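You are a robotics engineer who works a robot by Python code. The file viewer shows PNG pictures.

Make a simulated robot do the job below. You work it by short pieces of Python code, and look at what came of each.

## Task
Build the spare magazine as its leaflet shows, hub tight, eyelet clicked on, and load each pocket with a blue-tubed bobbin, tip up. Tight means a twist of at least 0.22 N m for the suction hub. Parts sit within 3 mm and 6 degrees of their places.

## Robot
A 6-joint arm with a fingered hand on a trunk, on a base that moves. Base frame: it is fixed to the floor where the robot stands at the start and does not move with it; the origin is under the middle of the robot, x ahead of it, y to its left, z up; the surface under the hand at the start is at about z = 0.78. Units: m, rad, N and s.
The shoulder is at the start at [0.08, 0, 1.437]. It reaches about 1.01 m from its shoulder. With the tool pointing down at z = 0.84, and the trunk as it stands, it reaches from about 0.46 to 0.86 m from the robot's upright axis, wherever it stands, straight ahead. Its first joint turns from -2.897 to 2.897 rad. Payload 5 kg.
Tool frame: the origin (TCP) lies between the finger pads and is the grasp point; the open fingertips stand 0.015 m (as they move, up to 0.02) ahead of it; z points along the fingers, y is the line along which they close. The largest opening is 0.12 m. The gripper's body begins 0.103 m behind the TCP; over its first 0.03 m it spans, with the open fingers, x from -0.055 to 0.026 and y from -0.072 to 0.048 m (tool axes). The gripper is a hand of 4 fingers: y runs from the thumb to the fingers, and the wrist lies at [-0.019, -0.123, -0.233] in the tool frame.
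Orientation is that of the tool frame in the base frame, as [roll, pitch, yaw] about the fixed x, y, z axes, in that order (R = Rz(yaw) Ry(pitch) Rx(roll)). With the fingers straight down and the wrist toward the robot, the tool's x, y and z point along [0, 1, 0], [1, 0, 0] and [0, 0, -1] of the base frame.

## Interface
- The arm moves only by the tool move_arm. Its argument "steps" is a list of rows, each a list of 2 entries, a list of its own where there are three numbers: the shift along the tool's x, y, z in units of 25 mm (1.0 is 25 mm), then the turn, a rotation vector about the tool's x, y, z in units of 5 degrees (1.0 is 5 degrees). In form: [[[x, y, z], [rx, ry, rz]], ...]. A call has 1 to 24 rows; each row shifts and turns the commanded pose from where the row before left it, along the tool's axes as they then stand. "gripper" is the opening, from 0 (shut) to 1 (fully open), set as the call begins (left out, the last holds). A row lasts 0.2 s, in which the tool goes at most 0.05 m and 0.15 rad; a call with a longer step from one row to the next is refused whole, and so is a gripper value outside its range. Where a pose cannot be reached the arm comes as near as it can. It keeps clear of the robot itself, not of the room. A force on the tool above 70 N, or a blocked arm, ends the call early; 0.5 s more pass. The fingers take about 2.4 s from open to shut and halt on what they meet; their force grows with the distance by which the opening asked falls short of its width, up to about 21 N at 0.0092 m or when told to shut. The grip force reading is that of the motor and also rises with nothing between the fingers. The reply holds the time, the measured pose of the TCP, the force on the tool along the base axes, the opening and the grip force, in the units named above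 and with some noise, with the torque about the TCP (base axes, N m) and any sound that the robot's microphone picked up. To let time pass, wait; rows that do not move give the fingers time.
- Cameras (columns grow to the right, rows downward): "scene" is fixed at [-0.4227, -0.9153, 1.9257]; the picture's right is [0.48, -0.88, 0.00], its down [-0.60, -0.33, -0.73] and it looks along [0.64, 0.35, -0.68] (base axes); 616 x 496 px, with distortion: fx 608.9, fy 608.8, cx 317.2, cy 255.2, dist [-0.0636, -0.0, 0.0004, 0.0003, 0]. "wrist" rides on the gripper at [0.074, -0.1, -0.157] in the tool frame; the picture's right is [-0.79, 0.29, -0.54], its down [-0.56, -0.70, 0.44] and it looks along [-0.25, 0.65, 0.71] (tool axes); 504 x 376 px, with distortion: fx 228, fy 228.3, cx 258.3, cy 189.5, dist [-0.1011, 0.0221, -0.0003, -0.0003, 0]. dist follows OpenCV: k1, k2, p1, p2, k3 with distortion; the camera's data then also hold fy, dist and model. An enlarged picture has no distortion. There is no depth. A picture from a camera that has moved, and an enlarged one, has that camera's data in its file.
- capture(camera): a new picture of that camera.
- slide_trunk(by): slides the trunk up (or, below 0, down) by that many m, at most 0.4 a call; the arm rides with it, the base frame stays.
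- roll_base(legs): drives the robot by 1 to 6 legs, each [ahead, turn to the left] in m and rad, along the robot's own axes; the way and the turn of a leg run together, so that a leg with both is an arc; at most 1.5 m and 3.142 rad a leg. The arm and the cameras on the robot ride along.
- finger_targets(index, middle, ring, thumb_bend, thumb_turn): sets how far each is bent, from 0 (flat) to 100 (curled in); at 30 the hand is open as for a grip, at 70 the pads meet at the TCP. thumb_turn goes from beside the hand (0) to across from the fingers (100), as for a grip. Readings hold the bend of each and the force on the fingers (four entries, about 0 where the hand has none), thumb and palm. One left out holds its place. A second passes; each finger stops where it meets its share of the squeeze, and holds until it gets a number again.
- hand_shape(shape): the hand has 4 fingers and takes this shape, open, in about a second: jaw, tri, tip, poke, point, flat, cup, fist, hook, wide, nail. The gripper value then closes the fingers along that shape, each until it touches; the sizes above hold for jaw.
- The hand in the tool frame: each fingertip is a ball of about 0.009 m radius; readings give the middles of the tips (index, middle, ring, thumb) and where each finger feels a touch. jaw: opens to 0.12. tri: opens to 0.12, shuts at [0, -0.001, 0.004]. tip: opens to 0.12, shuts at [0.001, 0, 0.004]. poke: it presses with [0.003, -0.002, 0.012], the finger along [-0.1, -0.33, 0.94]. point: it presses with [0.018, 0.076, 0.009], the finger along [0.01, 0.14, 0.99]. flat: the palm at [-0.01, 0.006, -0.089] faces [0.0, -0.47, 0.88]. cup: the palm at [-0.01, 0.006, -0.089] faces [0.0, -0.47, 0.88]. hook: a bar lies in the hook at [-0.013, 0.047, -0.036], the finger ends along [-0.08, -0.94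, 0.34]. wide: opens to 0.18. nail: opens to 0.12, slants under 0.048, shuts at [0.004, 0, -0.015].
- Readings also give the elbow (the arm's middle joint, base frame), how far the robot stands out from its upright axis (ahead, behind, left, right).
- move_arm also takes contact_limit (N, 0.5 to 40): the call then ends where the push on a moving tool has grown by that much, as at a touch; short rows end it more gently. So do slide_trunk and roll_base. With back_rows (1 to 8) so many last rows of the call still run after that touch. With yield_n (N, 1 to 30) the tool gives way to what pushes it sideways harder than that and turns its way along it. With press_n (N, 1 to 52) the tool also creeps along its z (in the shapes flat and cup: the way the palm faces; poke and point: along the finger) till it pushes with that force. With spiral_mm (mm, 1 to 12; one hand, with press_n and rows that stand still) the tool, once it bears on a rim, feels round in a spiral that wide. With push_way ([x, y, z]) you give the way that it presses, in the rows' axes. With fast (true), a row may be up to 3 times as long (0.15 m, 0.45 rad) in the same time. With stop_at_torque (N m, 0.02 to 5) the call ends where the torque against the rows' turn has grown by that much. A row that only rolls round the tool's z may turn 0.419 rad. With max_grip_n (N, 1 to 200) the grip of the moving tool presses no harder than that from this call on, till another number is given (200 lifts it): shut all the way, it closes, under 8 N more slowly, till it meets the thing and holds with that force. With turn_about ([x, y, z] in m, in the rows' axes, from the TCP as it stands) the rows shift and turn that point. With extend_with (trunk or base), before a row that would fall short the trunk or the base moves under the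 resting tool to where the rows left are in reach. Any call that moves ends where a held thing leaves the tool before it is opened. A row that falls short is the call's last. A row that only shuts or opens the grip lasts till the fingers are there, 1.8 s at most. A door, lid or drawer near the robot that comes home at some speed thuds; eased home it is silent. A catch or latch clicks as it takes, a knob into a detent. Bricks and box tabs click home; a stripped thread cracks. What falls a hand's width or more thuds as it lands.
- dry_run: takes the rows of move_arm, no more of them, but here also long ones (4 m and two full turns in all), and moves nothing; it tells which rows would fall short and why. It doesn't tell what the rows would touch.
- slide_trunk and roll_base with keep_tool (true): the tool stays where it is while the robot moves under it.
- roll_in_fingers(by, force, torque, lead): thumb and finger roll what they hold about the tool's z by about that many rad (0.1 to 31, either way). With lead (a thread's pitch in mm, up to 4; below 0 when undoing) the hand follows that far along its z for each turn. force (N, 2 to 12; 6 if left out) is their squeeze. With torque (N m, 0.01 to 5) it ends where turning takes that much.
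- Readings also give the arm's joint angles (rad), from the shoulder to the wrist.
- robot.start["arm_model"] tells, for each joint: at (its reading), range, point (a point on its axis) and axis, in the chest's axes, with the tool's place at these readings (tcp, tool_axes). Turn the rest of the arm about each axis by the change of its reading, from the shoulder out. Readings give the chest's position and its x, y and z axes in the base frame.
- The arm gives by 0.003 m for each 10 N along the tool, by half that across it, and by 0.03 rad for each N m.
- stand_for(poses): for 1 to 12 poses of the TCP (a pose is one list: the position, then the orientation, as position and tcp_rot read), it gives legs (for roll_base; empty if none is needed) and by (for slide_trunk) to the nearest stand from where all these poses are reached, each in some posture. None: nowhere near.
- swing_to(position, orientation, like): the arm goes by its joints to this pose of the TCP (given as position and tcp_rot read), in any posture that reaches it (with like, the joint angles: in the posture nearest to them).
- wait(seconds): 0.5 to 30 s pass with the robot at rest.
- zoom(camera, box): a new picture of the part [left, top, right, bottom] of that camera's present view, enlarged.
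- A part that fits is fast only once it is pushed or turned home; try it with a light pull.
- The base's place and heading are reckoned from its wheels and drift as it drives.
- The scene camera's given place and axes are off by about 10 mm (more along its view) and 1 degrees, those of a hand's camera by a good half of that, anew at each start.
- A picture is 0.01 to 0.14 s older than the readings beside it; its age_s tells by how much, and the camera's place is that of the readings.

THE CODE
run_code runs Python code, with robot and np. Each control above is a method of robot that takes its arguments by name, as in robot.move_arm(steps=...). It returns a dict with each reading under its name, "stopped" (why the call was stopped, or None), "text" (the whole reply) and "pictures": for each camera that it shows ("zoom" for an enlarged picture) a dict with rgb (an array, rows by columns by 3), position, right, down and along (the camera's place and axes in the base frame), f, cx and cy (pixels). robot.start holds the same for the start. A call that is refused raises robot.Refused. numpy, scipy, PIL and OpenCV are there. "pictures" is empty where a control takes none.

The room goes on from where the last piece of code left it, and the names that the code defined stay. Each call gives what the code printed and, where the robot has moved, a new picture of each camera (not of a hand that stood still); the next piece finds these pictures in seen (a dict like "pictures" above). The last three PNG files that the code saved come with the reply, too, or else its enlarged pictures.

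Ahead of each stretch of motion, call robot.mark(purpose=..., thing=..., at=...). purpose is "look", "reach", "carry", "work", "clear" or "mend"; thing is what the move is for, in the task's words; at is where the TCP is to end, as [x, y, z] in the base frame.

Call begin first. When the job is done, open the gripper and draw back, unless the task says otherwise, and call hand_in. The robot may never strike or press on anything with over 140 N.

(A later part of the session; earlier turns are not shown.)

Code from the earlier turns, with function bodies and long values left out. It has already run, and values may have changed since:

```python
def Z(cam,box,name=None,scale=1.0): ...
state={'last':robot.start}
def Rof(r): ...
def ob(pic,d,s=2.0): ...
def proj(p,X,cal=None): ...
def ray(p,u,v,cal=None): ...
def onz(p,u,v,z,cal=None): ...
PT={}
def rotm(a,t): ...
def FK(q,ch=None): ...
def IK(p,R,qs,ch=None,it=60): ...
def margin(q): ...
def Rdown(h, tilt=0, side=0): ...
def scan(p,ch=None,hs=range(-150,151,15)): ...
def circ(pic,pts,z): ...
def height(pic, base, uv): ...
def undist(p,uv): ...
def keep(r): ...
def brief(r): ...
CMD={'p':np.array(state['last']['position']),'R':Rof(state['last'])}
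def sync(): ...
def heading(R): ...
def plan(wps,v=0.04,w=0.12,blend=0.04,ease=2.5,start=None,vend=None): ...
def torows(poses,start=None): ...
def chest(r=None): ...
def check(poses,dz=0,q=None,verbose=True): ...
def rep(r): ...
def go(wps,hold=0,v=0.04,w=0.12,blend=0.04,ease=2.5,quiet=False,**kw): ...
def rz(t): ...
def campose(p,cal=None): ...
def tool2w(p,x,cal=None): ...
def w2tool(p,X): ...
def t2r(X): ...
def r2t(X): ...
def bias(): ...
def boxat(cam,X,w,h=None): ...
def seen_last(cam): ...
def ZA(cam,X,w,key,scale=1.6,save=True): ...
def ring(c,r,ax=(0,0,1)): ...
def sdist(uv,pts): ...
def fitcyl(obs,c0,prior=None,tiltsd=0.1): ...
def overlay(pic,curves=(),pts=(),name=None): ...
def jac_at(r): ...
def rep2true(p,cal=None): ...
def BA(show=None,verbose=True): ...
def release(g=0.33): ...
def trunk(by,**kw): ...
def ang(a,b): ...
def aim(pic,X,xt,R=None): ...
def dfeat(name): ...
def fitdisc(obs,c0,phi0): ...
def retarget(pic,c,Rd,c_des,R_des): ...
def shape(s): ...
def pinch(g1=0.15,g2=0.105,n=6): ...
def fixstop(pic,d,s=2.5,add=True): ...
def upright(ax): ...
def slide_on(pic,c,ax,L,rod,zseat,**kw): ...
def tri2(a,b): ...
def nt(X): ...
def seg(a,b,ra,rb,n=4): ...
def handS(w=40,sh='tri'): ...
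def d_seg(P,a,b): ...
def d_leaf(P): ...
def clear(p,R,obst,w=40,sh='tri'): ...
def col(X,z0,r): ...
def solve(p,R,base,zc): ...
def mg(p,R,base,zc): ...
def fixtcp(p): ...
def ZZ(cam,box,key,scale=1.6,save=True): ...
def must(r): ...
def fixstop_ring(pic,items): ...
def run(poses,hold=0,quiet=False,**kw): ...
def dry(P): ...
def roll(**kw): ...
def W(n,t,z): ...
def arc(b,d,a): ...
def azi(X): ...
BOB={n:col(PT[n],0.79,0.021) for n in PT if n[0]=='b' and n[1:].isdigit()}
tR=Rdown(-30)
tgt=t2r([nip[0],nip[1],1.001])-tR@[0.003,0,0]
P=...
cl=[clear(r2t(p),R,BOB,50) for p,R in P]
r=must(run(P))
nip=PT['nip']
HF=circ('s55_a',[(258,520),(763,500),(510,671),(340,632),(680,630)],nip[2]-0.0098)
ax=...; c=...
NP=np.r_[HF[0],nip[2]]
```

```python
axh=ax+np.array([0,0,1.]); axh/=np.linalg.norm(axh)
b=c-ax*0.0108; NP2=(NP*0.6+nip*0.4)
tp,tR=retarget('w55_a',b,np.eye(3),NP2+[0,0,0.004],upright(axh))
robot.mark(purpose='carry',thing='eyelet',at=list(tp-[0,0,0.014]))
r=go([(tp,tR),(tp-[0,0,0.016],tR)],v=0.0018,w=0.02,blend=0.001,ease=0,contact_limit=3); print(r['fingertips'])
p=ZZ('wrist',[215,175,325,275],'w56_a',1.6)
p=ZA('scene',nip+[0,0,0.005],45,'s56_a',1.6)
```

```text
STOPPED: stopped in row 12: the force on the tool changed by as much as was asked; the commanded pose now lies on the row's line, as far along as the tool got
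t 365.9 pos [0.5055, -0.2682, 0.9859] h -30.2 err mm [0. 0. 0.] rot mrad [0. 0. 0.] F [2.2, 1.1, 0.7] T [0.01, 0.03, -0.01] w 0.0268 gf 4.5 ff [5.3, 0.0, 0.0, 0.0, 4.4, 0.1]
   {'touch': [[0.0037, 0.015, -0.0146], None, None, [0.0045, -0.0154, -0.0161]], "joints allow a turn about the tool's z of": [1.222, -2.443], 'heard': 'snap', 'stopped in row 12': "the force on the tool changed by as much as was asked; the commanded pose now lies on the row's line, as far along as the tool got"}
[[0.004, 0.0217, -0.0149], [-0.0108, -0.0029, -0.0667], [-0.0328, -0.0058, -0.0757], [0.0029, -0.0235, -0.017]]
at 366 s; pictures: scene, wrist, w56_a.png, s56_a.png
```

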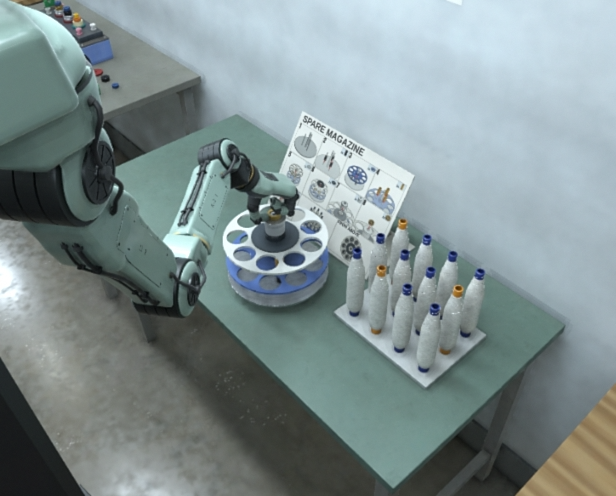

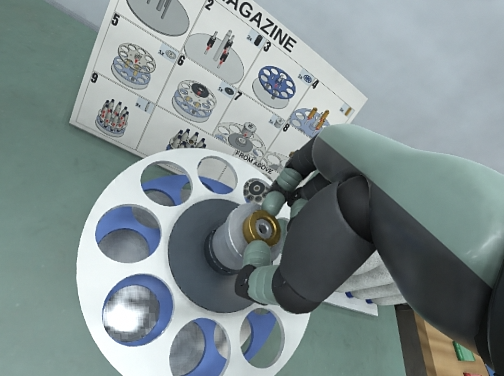

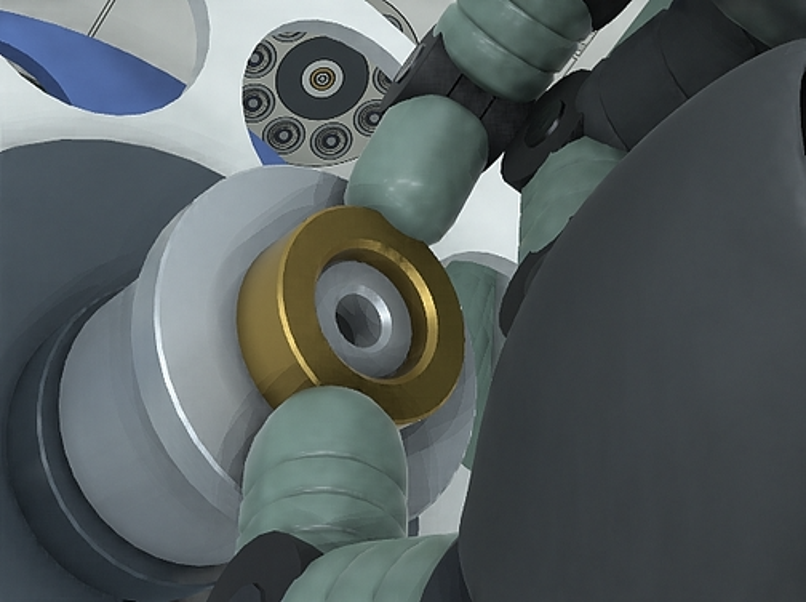

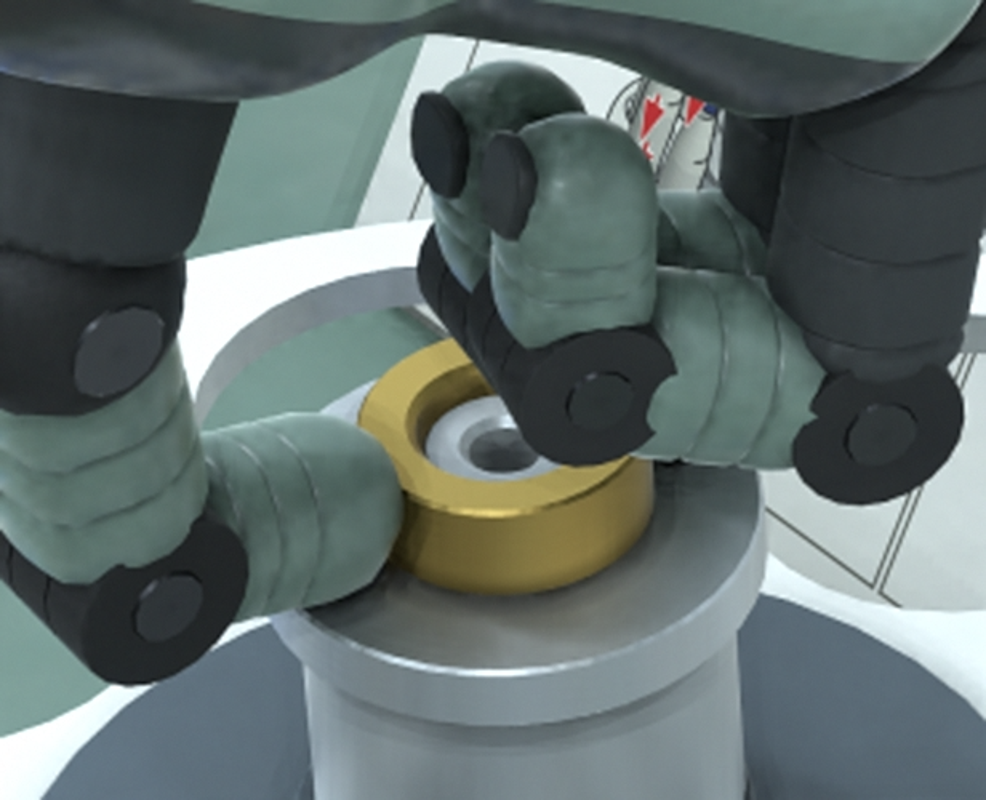

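```python
robot.mark(purpose='work',thing='eyelet',at=list(CMD['p']))
r=run([],hold=5,press_n=6); print(r['fingertips'])
p=ZA('scene',nip+[0,0,0.005],45,'s57_a',1.6)
p0=CMD['p'].copy()
r=go([(p0+[0,0,0.008],None)],v=0.0008,ease=0,contact_limit=9); print(r['fingertips'])
r=keep(robot.wait(seconds=0.5)); rep(r)
p=ZA('scene',nip+[0,0,0.005],45,'s57_b',1.6)
```

```text
t 367.1 pos [0.5061, -0.2688, 0.984] h -30.2 err mm [0. 0. 0.] rot mrad [0. 0. 0.] F [-0.4, 0.8, 5.5] T [0.04, -0.02, -0.03] w 0.0271 gf 4.9 ff [7.0, 0.1, 0.0, 0.0, 6.5, 0.0]
   {'mean force': [-0.24, 0.23, 3.94], 'touch': [[0.0036, 0.0157, -0.014], None, None, [0.0041, -0.0168, -0.0169]], "joints allow a turn about the tool's z of": [1.222, -2.443]}
[[0.004, 0.0217, -0.0149], [-0.0108, -0.0029, -0.0667], [-0.0328, -0.0058, -0.0757], [0.0029, -0.0235, -0.017]]
t 369.6 pos [0.5042, -0.268, 0.9877] h -30.1 err mm [-1.9  0.8 -4.3] rot mrad [-0.7  2.7  1. ] F [0.5, 0.6, -3.6] T [0.0, 0.03, 0.04] w 0.0261 gf 4.7 ff [4.2, 0.0, 0.0, 0.1, 3.8, 0.0]
   {'touch': [[0.0032, 0.0153, -0.0137], None, None, [0.0031, -0.0159, -0.0144]], "joints allow a turn about the tool's z of": [1.222, -2.443]}
[[0.0045, 0.0218, -0.0137], [-0.0108, -0.0029, -0.0667], [-0.0328, -0.0058, -0.0757], [0.0018, -0.0247, -0.0154]]
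t 370.1 pos [0.5053, -0.267, 0.9881] h -30.1 err mm [-0.8  1.8 -3.9] rot mrad [-0.7  2.7  1. ] F [0.0, 0.3, -2.9] T [0.01, 0.01, 0.03] w 0.0261 gf 5.7 ff [3.9, 0.0, 0.0, 0.1, 3.8, 0.0]
   {'mean force': [0.13, -0.15, -2.59], 'touch': [[0.003, 0.0158, -0.0141], None, None, [0.0039, -0.0156, -0.0141]]}
at 370 s; pictures: scene, wrist, s57_a.png, s57_b.png
```

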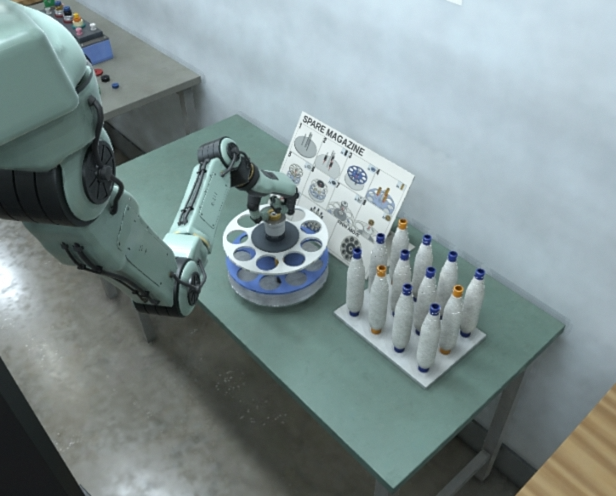

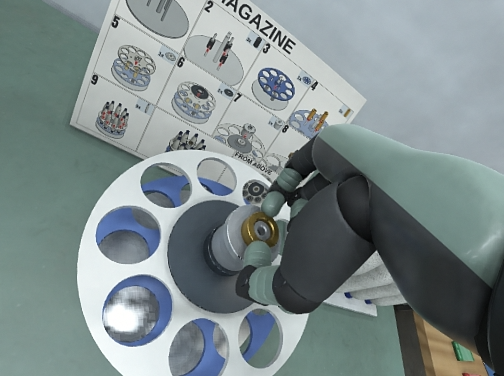

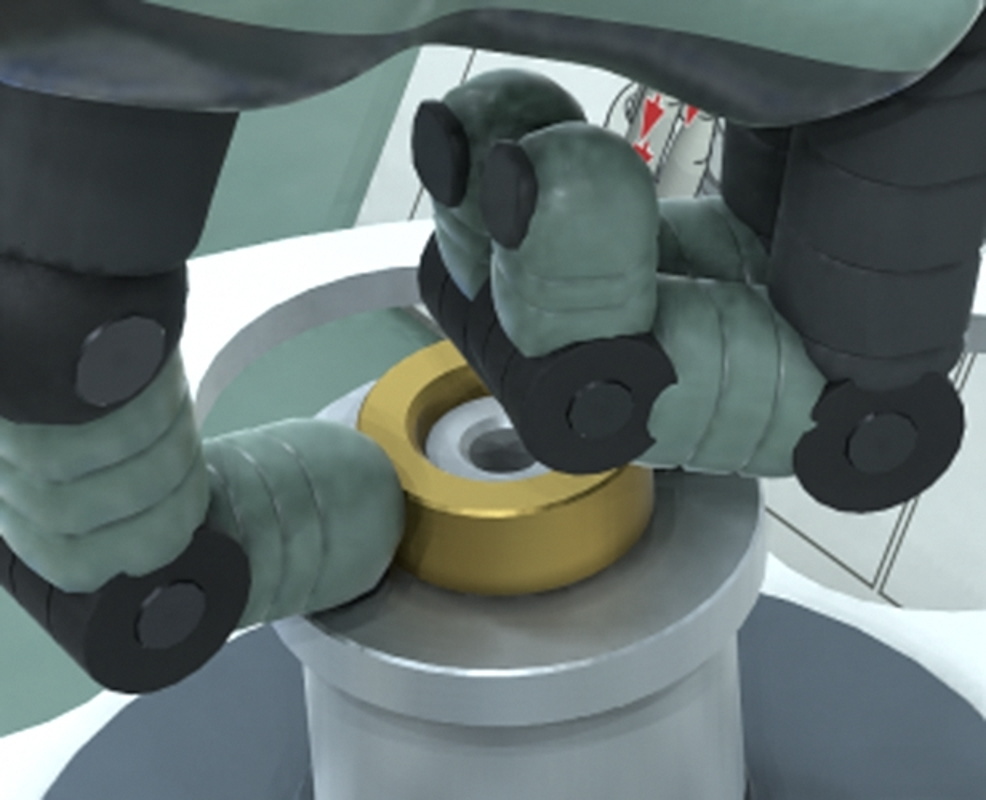

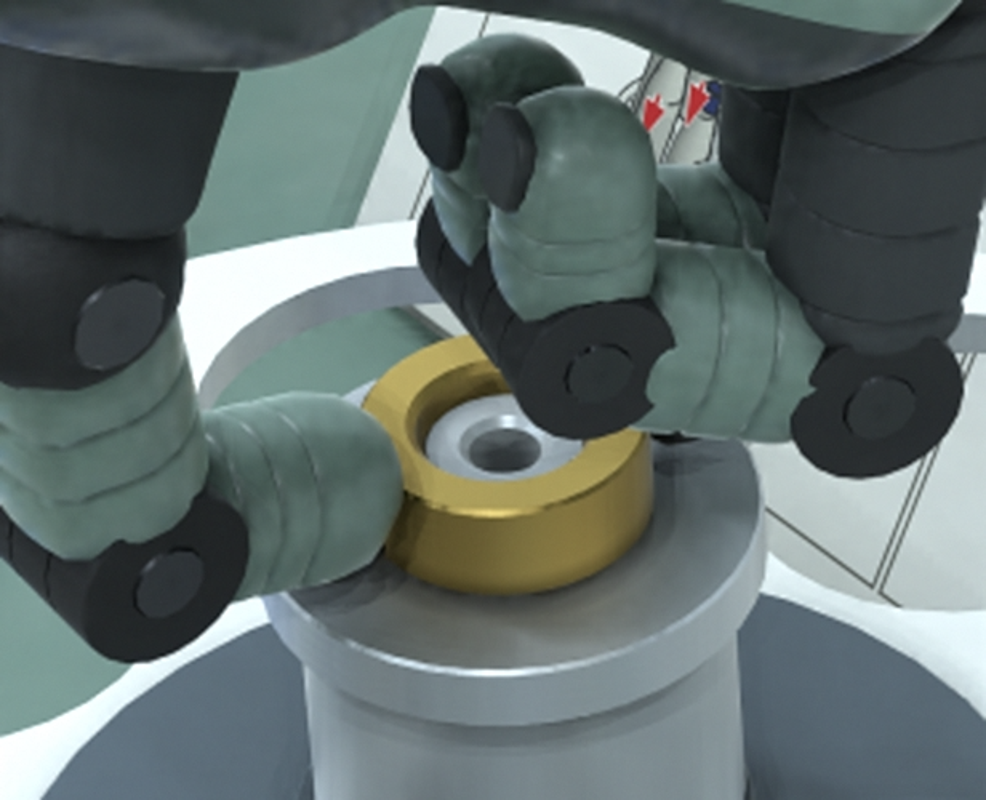

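```python
ZA('scene',np.array([0.51,-0.45,0.92]),260,'sc_all')
ZA('scene',np.array([0.51,-0.63,0.90]),170,'sc_tray')
ZA('scene',np.array([0.50,-0.27,0.90]),130,'sc_mag')
```

```text
at 370 s; pictures: sc_all.png, sc_tray.png, sc_mag.png
```

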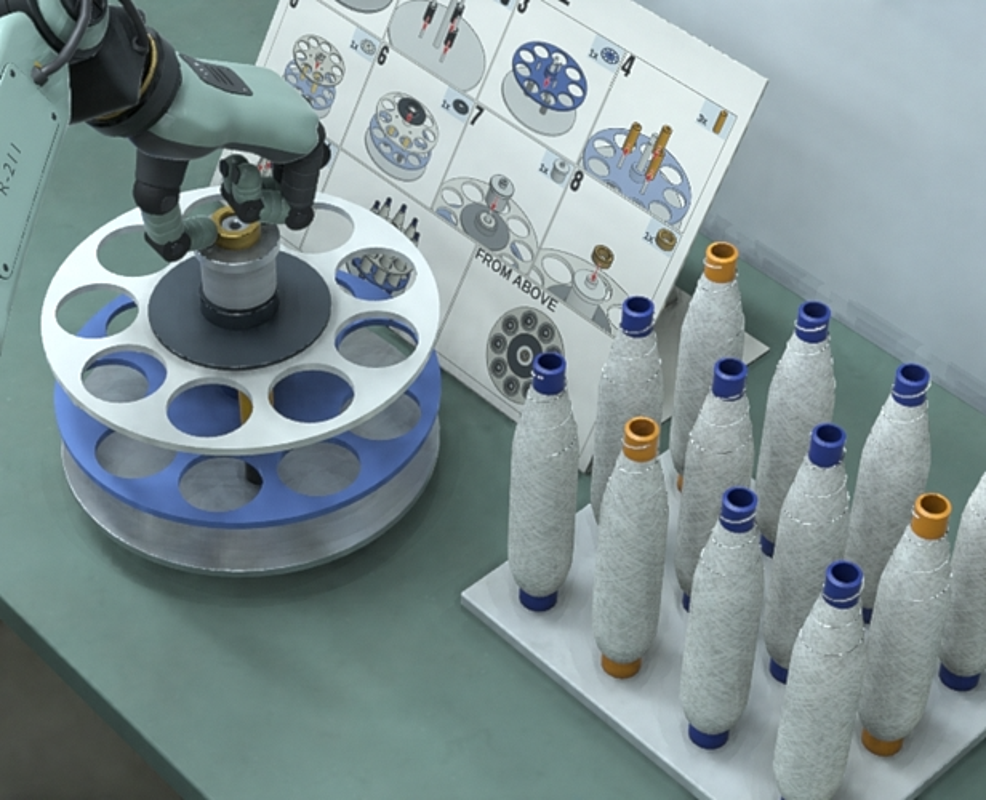

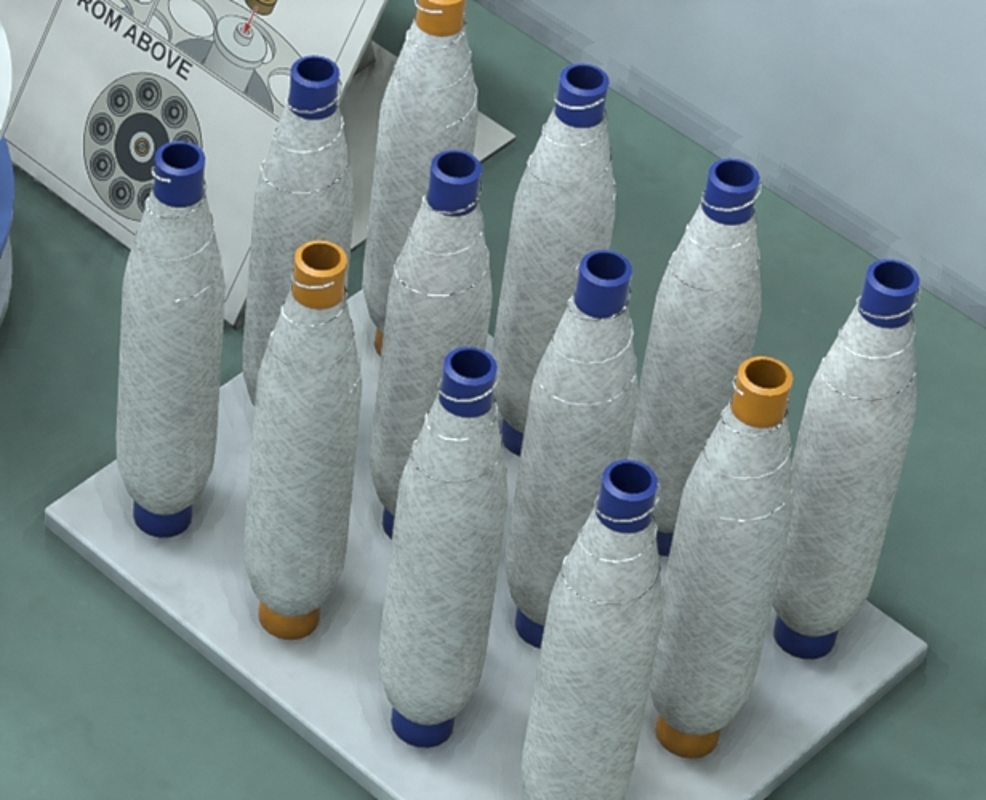

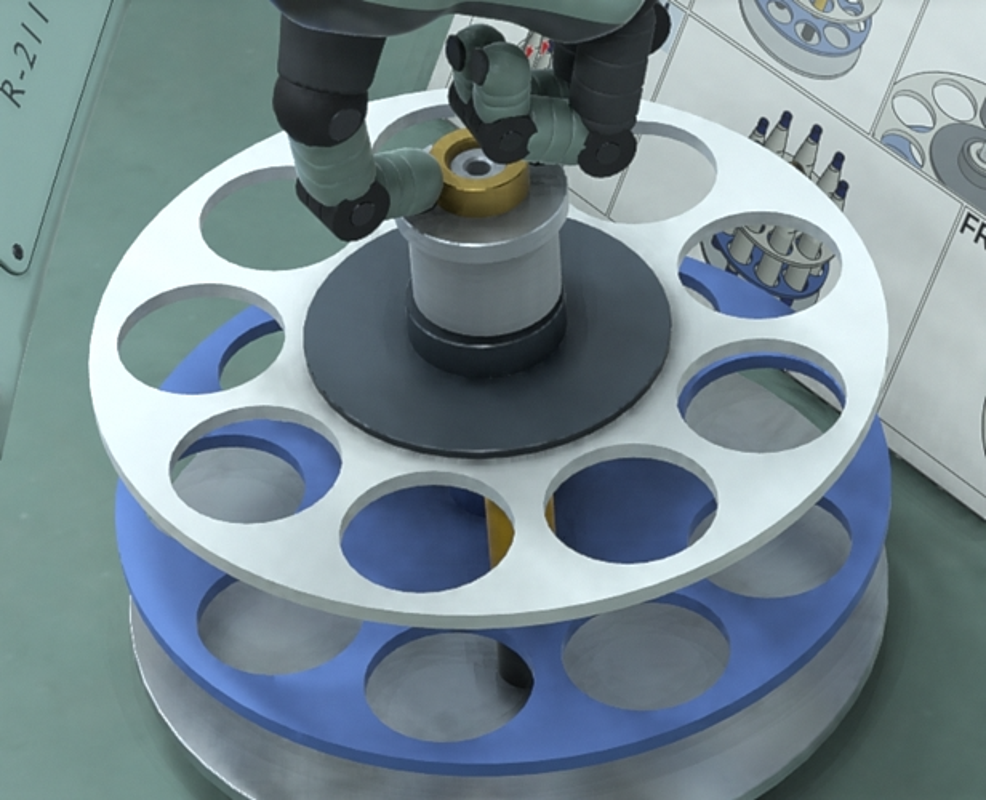

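```python
post=PT['post']
def pocket(k,z=0.928):
    a=np.radians(40*k+0.1); return np.array([post[0]+0.0938*np.cos(a),post[1]+0.0938*np.sin(a),z])
def bobobs(X):
    X=np.asarray(X); return {'t':(X-[0,0,0.03],X-[0,0,0.004],0.0098),'c':(X-[0,0,0.05],X-[0,0,0.034],0.015),'b':(X-[0,0,0.19],X-[0,0,0.065],0.022)}
def clr(p,R,tops,w=34):
    out={}
    for n,X in tops.items():
        out[n]=min(clear(p,R,bobobs(X),w).values())
    n=min(out,key=out.get) if out else None
    return (n,out[n]) if out else (None,99)
order=['b00','b10','b11','b21','b02','b12','b22','b03','b23']
pk=[3,2,1,0,4,5,6,7,8]
left={n:PT[n] for n in BOB}; loaded={}
for b,k in zip(order,pk):
    del left[b]
    print(b,[(h,)+clr(PT[b]-[0,0,0.005],Rdown(h),left) for h in (-45,-30,-19,-5,10)])
    X=pocket(k,1.0275)
    print('   k',k,np.round(X,4),[(h,)+clr(X-[0,0,0.005],Rdown(h),loaded) for h in (-20,-10,0,10,20)])
    loaded[k]=X
```

```text
b00 [(-45, 'b10', 11), (-30, 'b10', 9), (-19, 'b10', 12), (-5, 'b10', 9), (10, 'b10', 12)]
   k 3 [ 0.454  -0.1886  1.0275] [(-20, None, 99), (-10, None, 99), (0, None, 99), (10, None, 99), (20, None, 99)]
b10 [(-45, 'b20', 11), (-30, 'b20', 9), (-19, 'b20', 12), (-5, 'b20', 9), (10, 'b20', 12)]
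   k 2 [ 0.5171 -0.1774  1.0275] [(-20, 3, 19), (-10, 3, 14), (0, 3, 10), (10, 3, 9), (20, 3, 10)]
b11 [(-45, 'b21', 11), (-30, 'b21', 9), (-19, 'b21', 12), (-5, 'b21', 8), (10, 'b21', 12)]
   k 1 [ 0.5728 -0.2094  1.0275] [(-20, 2, 10), (-10, 2, 14), (0, 2, 18), (10, 2, 24), (20, 2, 30)]
b21 [(-45, 'b22', 26), (-30, 'b22', 34), (-19, 'b22', 38), (-5, 'b22', 41), (10, 'b20', 34)]
   k 0 [ 0.5948 -0.2696  1.0275] [(-20, 1, 30), (-10, 1, 35), (0, 1, 41), (10, 1, 44), (20, 1, 40)]
b02 [(-45, 'b12', 11), (-30, 'b12', 9), (-19, 'b12', 12), (-5, 'b12', 9), (10, 'b12', 12)]
   k 4 [ 0.4128 -0.2379  1.0275] [(-20, 3, 30), (-10, 3, 25), (0, 3, 18), (10, 3, 11), (20, 3, 4)]
b12 [(-45, 'b22', 11), (-30, 'b22', 9), (-19, 'b22', 12), (-5, 'b22', 8), (10, 'b22', 12)]
   k 5 [ 0.4129 -0.302   1.0275] [(-20, 4, 41), (-10, 4, 44), (0, 4, 40), (10, 4, 35), (20, 4, 30)]
b22 [(-45, 'b23', 26), (-30, 'b23', 34), (-19, 'b23', 38), (-5, 'b23', 41), (10, 'b23', 44)]
   k 6 [ 0.4543 -0.3511  1.0275] [(-20, 5, 18), (-10, 5, 24), (0, 5, 30), (10, 5, 35), (20, 5, 41)]
b03 [(-45, 'b13', 11), (-30, 'b13', 9), (-19, 'b13', 12), (-5, 'b13', 9), (10, 'b13', 12)]
   k 7 [ 0.5175 -0.3621  1.0275] [(-20, 6, 10), (-10, 6, 9), (0, 6, 10), (10, 6, 14), (20, 6, 18)]
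b23 [(-45, 'b13', 24), (-30, 'b13', 19), (-19, 'b13', 18), (-5, 'b13', 20), (10, 'b13', 26)]
   k 8 [ 0.573  -0.33    1.0275] [(-20, 7, 30), (-10, 7, 24), (0, 7, 19), (10, 7, 14), (20, 7, 10)]
at 370 s; pictures: none, as the robot has not moved
```

```python
tgt=np.array([0.503,-0.280,1.045])
robot.mark(purpose='clear',thing='eyelet',at=tgt.tolist())
r=run([],hold=1,gripper=0.38)
print(r['stopped'], r['fingertips'])
p0=CMD['p'].copy()
r=go([(p0+[0,0,0.03],None),(tgt,-26)],v=0.025,blend=0.015,ease=1.5)
print(r['stopped'])
```

```text
t 371.8 pos [0.5044, -0.268, 0.9892] h -30.1 err mm [-1.7  0.8 -2.8] rot mrad [-11.2   0.7   1. ] F [0.4, 0.5, 0.3] T [-0.02, -0.04, 0.0] w 0.0455 gf 0.2 ff [0.0, 0.0, 0.0, 0.0, 0.0, 0.0]
   {'mean force': [-0.04, -0.16, -0.53], "joints allow a turn about the tool's z of": [1.222, -2.443]}
None [[0.0047, 0.0323, -0.0141], [-0.0119, -0.0044, -0.0565], [-0.033, -0.0083, -0.0657], [0.0019, -0.0331, -0.016]]
t 373.1 pos [0.5005, -0.2784, 1.0412] h -26.0 err mm [-2.5  1.6 -3.8] rot mrad [-11.    0.3   0. ] F [0.3, 0.5, -0.7] T [0.02, -0.01, 0.0] w 0.0455 gf 0.0 ff [0.0, 0.1, 0.0, 0.1, 0.0, 0.0]
   {"joints allow a turn about the tool's z of": [1.571, -2.618]}
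None
at 373 s; pictures: scene, wrist
```

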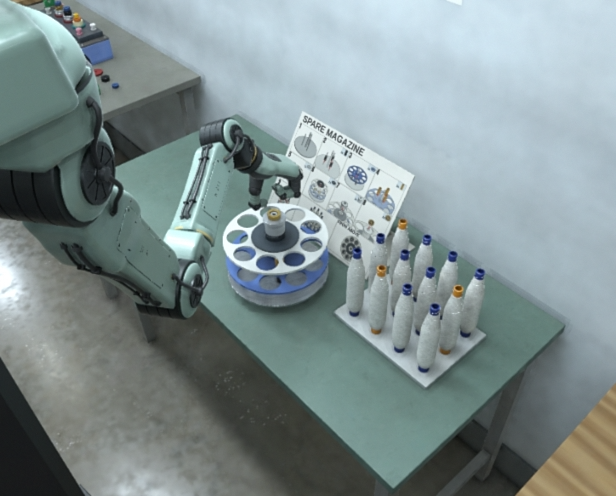

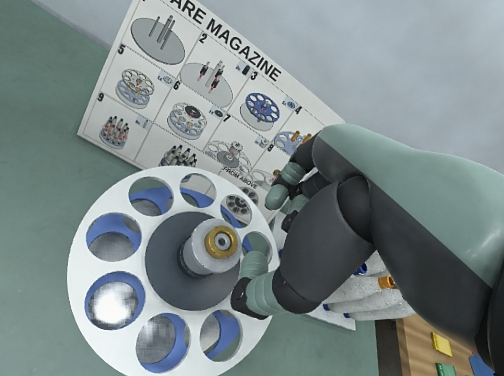

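```python
ZZ('wrist',[60,150,300,376],'w_mag')
ZZ('wrist',[80,90,240,190],'w_leaf9')
ZA('scene',np.array([0.501,-0.27,0.97]),70,'sc_hub')
ov=[ring(pocket(k),0.02715,np.array([0,0,1.])) for k in range(9)]
```

```text
at 373 s; pictures: w_mag.png, w_leaf9.png, sc_hub.png
```

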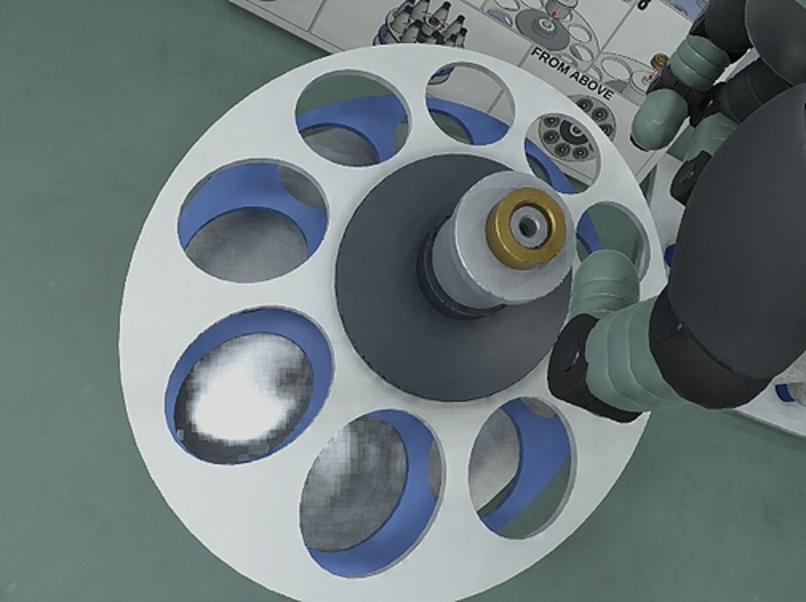

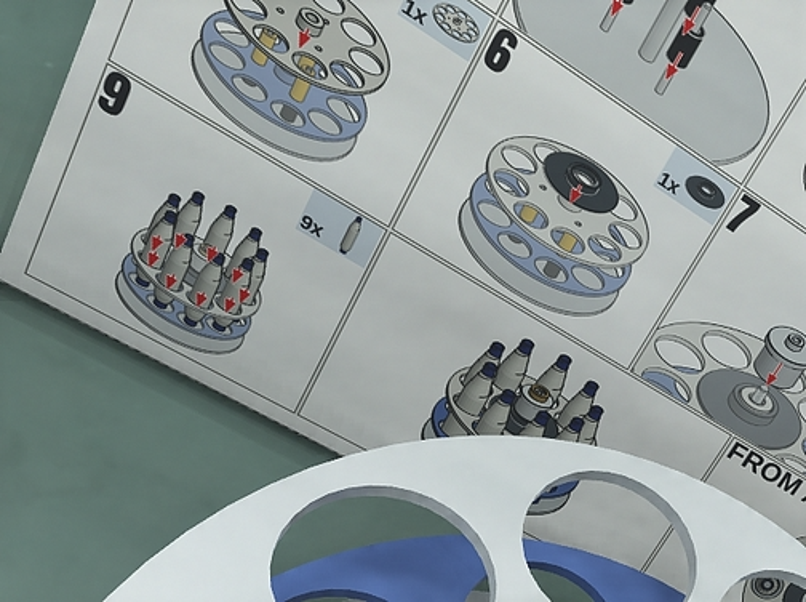

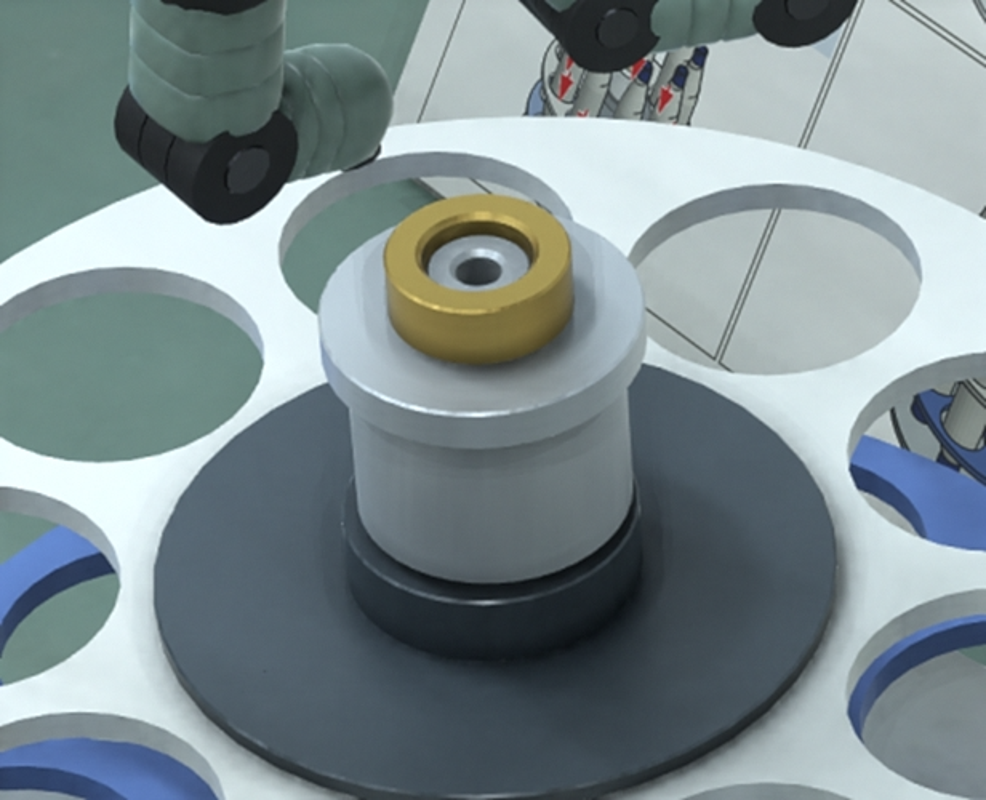

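```python
ZA('scene',np.array([0.50,-0.27,0.90]),130,'sc_mag',save=False)
ov=[ring(pocket(k),0.02715,np.array([0,0,1.])) for k in range(9)]+[ring(pocket(k,0.861),0.02715,np.array([0,0,1.])) for k in range(9)]
overlay('w_mag',ov); overlay('sc_mag',ov)
order=['b00','b10','b11','b21','b02','b12','b22','b03','b23']
pk=[3,2,1,0,4,5,6,7,8]
HP={3:5,2:5,1:5,0:0,4:-3,5:-3,6:-3,7:-3,8:-8}
q=np.array(state['last']['joint angles']); st=(CMD['p'],CMD['R'])
for b,k in zip(order,pk):
    B=t2r(PT[b]); K=t2r(pocket(k,1.0275))
    zc=1.235
    wps=[(np.r_[B[:2],1.06],-19),(np.r_[B[:2],0.998],-19),(np.r_[B[:2],zc],-19),(np.r_[K[:2],zc],HP[k]),(np.r_[K[:2],1.02],HP[k]),(np.r_[K[:2],1.07],HP[k])]
    P=plan(wps,start=st); print(b,k,end=' '); m,e,q=check(P,q=q); st=P[-1]
```

```text
b00 3 rows 30 margin 0.13 err 0.0000 dq 0.11 elbow low [ 0.0318 -0.4208  1.1726] q end [-0.5841  0.3051  0.      1.7429 -0.1862 -1.4279  0.2776]
b10 2 rows 35 margin 0.24 err 0.0000 dq 0.10 elbow low [ 0.0474 -0.3566  1.18  ] q end [-0.5583  0.4526  0.      1.5107 -0.1739 -1.3404  0.2695]
b11 1 rows 37 margin 0.27 err 0.0000 dq 0.10 elbow low [ 0.0771 -0.4006  1.1909] q end [-0.4727  0.5603  0.      1.328  -0.1249 -1.2543  0.1987]
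b21 0 rows 36 margin 0.37 err 0.0000 dq 0.11 elbow low [ 0.1297 -0.385   1.2219] q end [-0.3826  0.5806  0.      1.2924 -0.1238 -1.2388  0.1979]
b02 4 rows 38 margin 0.05 err 0.0000 dq 0.11 elbow low [-0.0074 -0.3618  1.1621] q end [-0.5545  0.1851  0.      1.9144 -0.2483 -1.499   0.3611]
b12 5 rows 38 margin 0.06 err 0.0000 dq 0.11 elbow low [-0.0197 -0.38    1.1581] q end [-0.4069  0.1434  0.      1.9701 -0.1629 -1.4867  0.2336]
b22 6 rows 37 margin 0.13 err 0.0000 dq 0.13 elbow low [-0.0072 -0.3789  1.161 ] q end [-0.2775  0.2188  0.      1.8678 -0.0862 -1.4462  0.1256]
b03 7 rows 36 margin 0.15 err 0.0000 dq 0.10 elbow low [ 0.0094 -0.4137  1.1651] q end [-0.2445  0.3609  0.      1.6574 -0.067  -1.3759  0.1013]
b23 8 rows 38 margin 0.31 err 0.0000 dq 0.12 elbow low [ 0.077  -0.3908  1.1909] q end [-0.3155  0.5023  0.      1.4275 -0.1657 -1.305   0.2603]
at 373 s; pictures: w_mag_o.png, sc_mag_o.png
```

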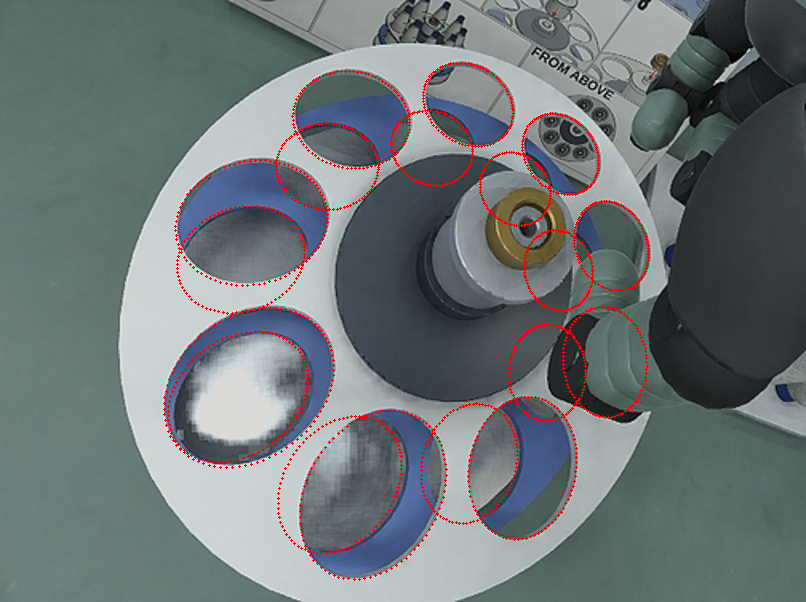

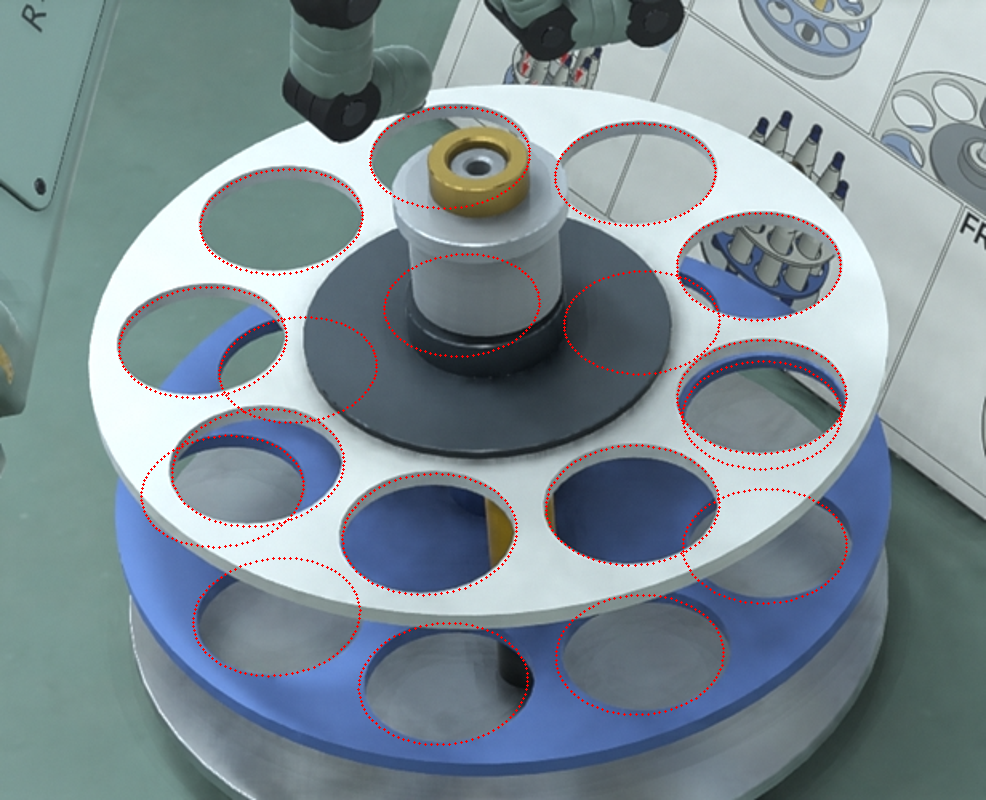

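```python
GC=np.array([0,0.001,-0.005])   # top centre of a gripped bobbin, tool frame
def pickpos(b,h=-19): return t2r(PT[b])-Rdown(h)@GC
g=pickpos('b00')
robot.mark(purpose='reach',thing='blue-tubed bobbin',at=g.tolist())
r=shape('tri'); print(r['stopped'],r['fingertips'])
if not r['stopped']:
    r=go([(g+[0,0,0.055],-19),(g+[0,0,0.035],-19)],v=0.035,blend=0.02,gripper=0.28,max_grip_n=6)
    print(r['fingertips'])
    ZA('wrist',PT['b00'],130,'w_b00')
    ZA('scene',PT['b00'],60,'s_b00',save=False)
    up=np.array([0,0,1.])
    overlay('w_b00',[ring(PT[b],0.0095,up) for b in BOB],[tool2w('w_b00',[0,0.001,0.030])],name='w_b00')
    overlay('s_b00',[ring(PT[b],0.0095,up) for b in BOB],[tool2w('w_b00',x) for x in r['fingertips']],name='s_b00')
    print(w2tool('w_b00',PT['b00']))
```

```text
t 374.0 pos [0.5006, -0.2785, 1.0413] h -26.0 err mm [-2.4  1.5 -3.7] rot mrad [-11.    0.3   0. ] F [0.1, -0.3, 0.6] T [0.04, -0.01, -0.08] w 0.1107 gf 0.0 ff [0.0, 0.0, 0.0, 0.0, 0.0, 0.0]
None [[0.0103, 0.0654, 0.005], [-0.0119, 0.0617, 0.0059], [-0.033, -0.0083, -0.0657], [0.0012, -0.0682, 0.0028]]
t 376.4 pos [0.4812, -0.4966, 1.0308] h -18.7 err mm [-1.4  0.1 -2.1] rot mrad [-6.8 -1.5  5.8] F [-0.1, 0.3, -0.6] T [0.01, 0.01, -0.01] w 0.0344 gf 0.1 ff [0.0, 0.0, 0.0, 0.0, 0.1, 0.1]
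   {"joints allow a turn about the tool's z of": [2.269, -2.443]}
[[0.0101, 0.0257, 0.005], [-0.0111, 0.0258, 0.0052], [-0.0332, -0.0078, -0.0643], [-0.0001, -0.0269, 0.0028]]
[0.0008 0.0021 0.0288]
at 376 s; pictures: scene, wrist, w_b00.png, s_b00.png
```

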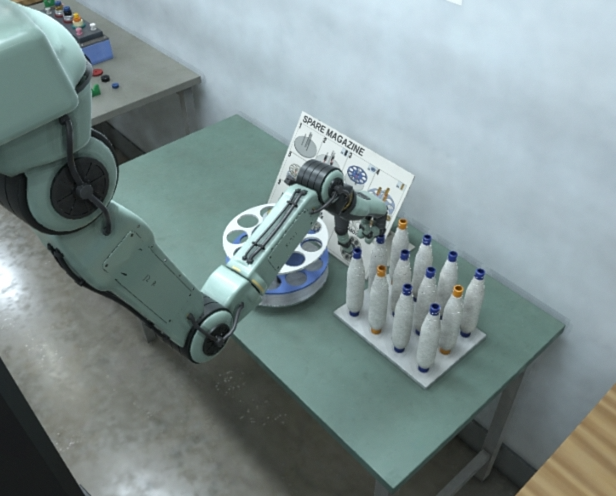

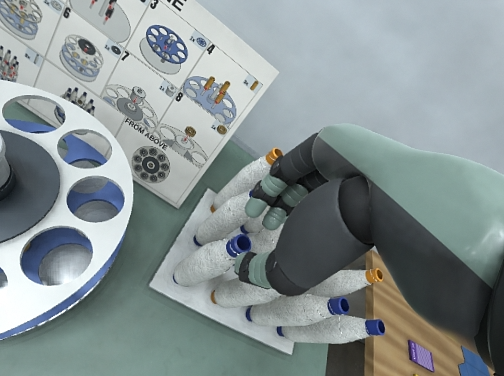

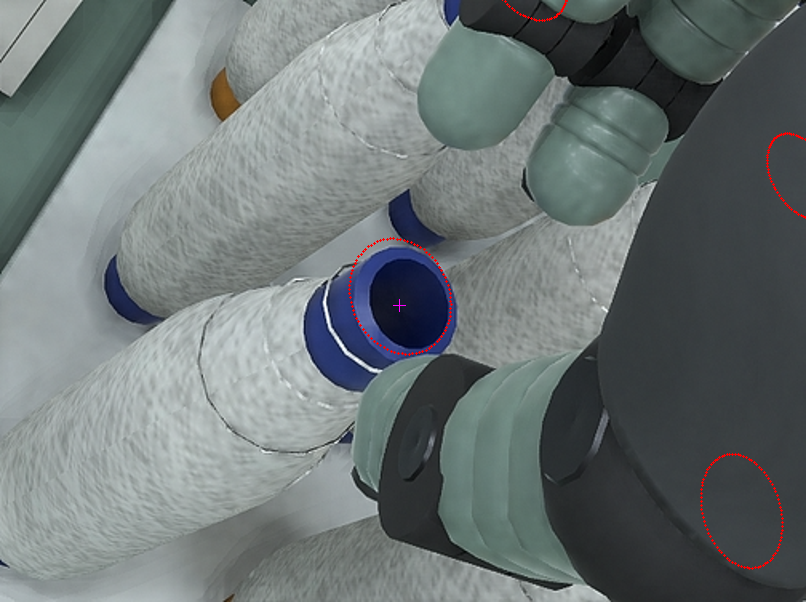

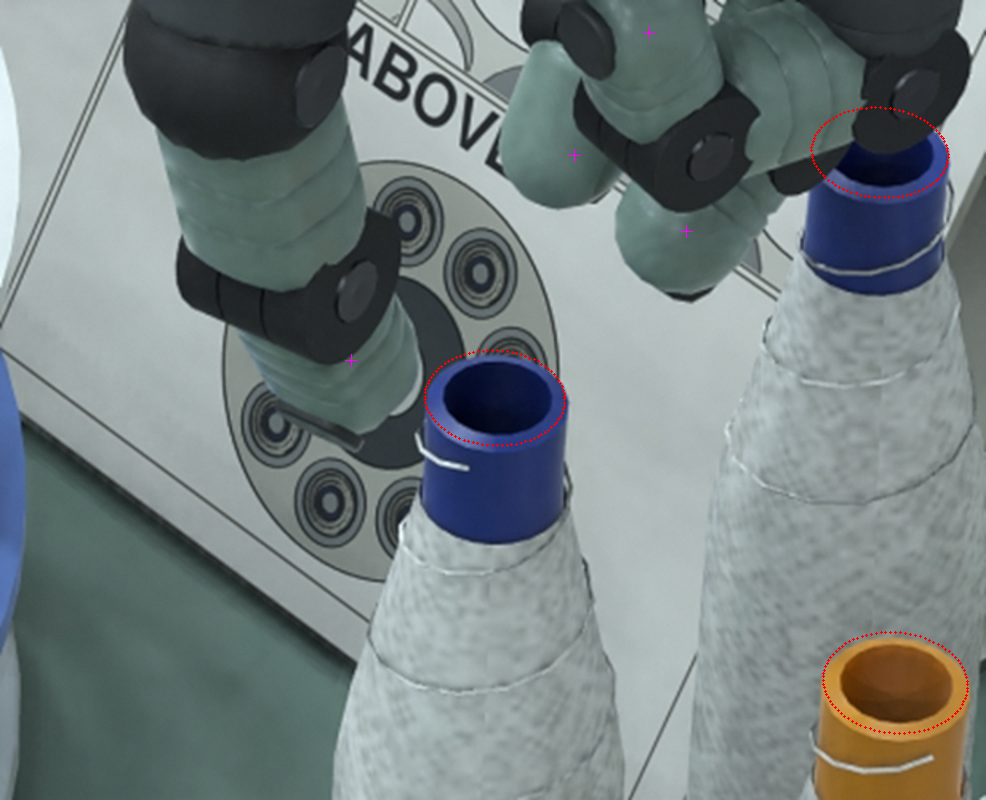

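```python
fixstop('w_b00',{'b00':(408.5,302.5)})
print(w2tool('w_b00',PT['b00']))
g=aim('w_b00',PT['b00'],GC); print(g, pickpos('b00'))
r=must(go([(g,None)],v=0.015,ease=1.2))
F0=np.array(r['contact_force'])
r=pinch(0.125,0.077,6); print(r['fingertips'],r['touch'])
ZA('wrist',PT['b00'],130,'w_b00g'); ZA('scene',PT['b00']-[0,0,0.09],110,'s_b00g')
```

```text
stop fix [ 0.8  0.9 -0.2  0.2 -0.2  0. ] res [-0.7 -0.7]
[-0.0003  0.0017  0.0286]
[ 0.4833 -0.4974  0.9993] [ 0.4826 -0.4967  0.9979]
t 377.6 pos [0.4826, -0.4968, 0.9975] h -18.7 err mm [-0.7  0.6 -1.8] rot mrad [-6.8 -1.5  5.8] F [1.0, 0.4, 0.9] T [-0.03, -0.03, -0.01] w 0.0345 gf 0.1 ff [0.0, 0.0, 0.0, 0.0, 0.1, 0.1]
   {"joints allow a turn about the tool's z of": [2.094, -2.094]}
t 379.1 pos [0.4826, -0.4968, 0.9973] h -18.7 err mm [-0.7  0.6 -2. ] rot mrad [-6.8 -1.5  5.8] F [-0.3, -0.7, -0.1] T [0.01, 0.03, -0.02] w 0.0158 gf 3.5 ff [0.9, 1.3, 0.1, 0.0, 2.4, 0.1]
   {'mean force': [0.01, -0.01, -0.07], 'touch': [[0.0053, 0.0078, 0.0032], [-0.0073, 0.0079, 0.0039], None, [-0.0001, -0.0085, 0.0034]], "joints allow a turn about the tool's z of": [2.094, -2.094]}
t 379.8 pos [0.4826, -0.4967, 0.9979] h -18.7 err mm [-0.7  0.7 -1.4] rot mrad [-7.8 -4.3  4.8] F [0.3, 0.1, 0.4] T [-0.03, -0.05, -0.03] w 0.0118 gf 5.4 ff [1.9, 2.9, 0.0, 0.0, 5.2, 0.0]
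   {'mean force': [-0.11, -0.09, 0.24], 'touch': [[0.0058, 0.008, 0.0046], [-0.0081, 0.0076, 0.005], None, [-0.0011, -0.0088, 0.0031]], "joints allow a turn about the tool's z of": [2.094, -2.094]}
[[0.0101, 0.0131, 0.0046], [-0.012, 0.0139, 0.0053], [-0.0328, -0.0066, -0.0761], [-0.0002, -0.0164, 0.0032]] [[0.0058, 0.008, 0.0046], [-0.0081, 0.0076, 0.005], None, [-0.0011, -0.0088, 0.0031]]
at 380 s; pictures: scene, wrist, w_b00g.png, s_b00g.png
```

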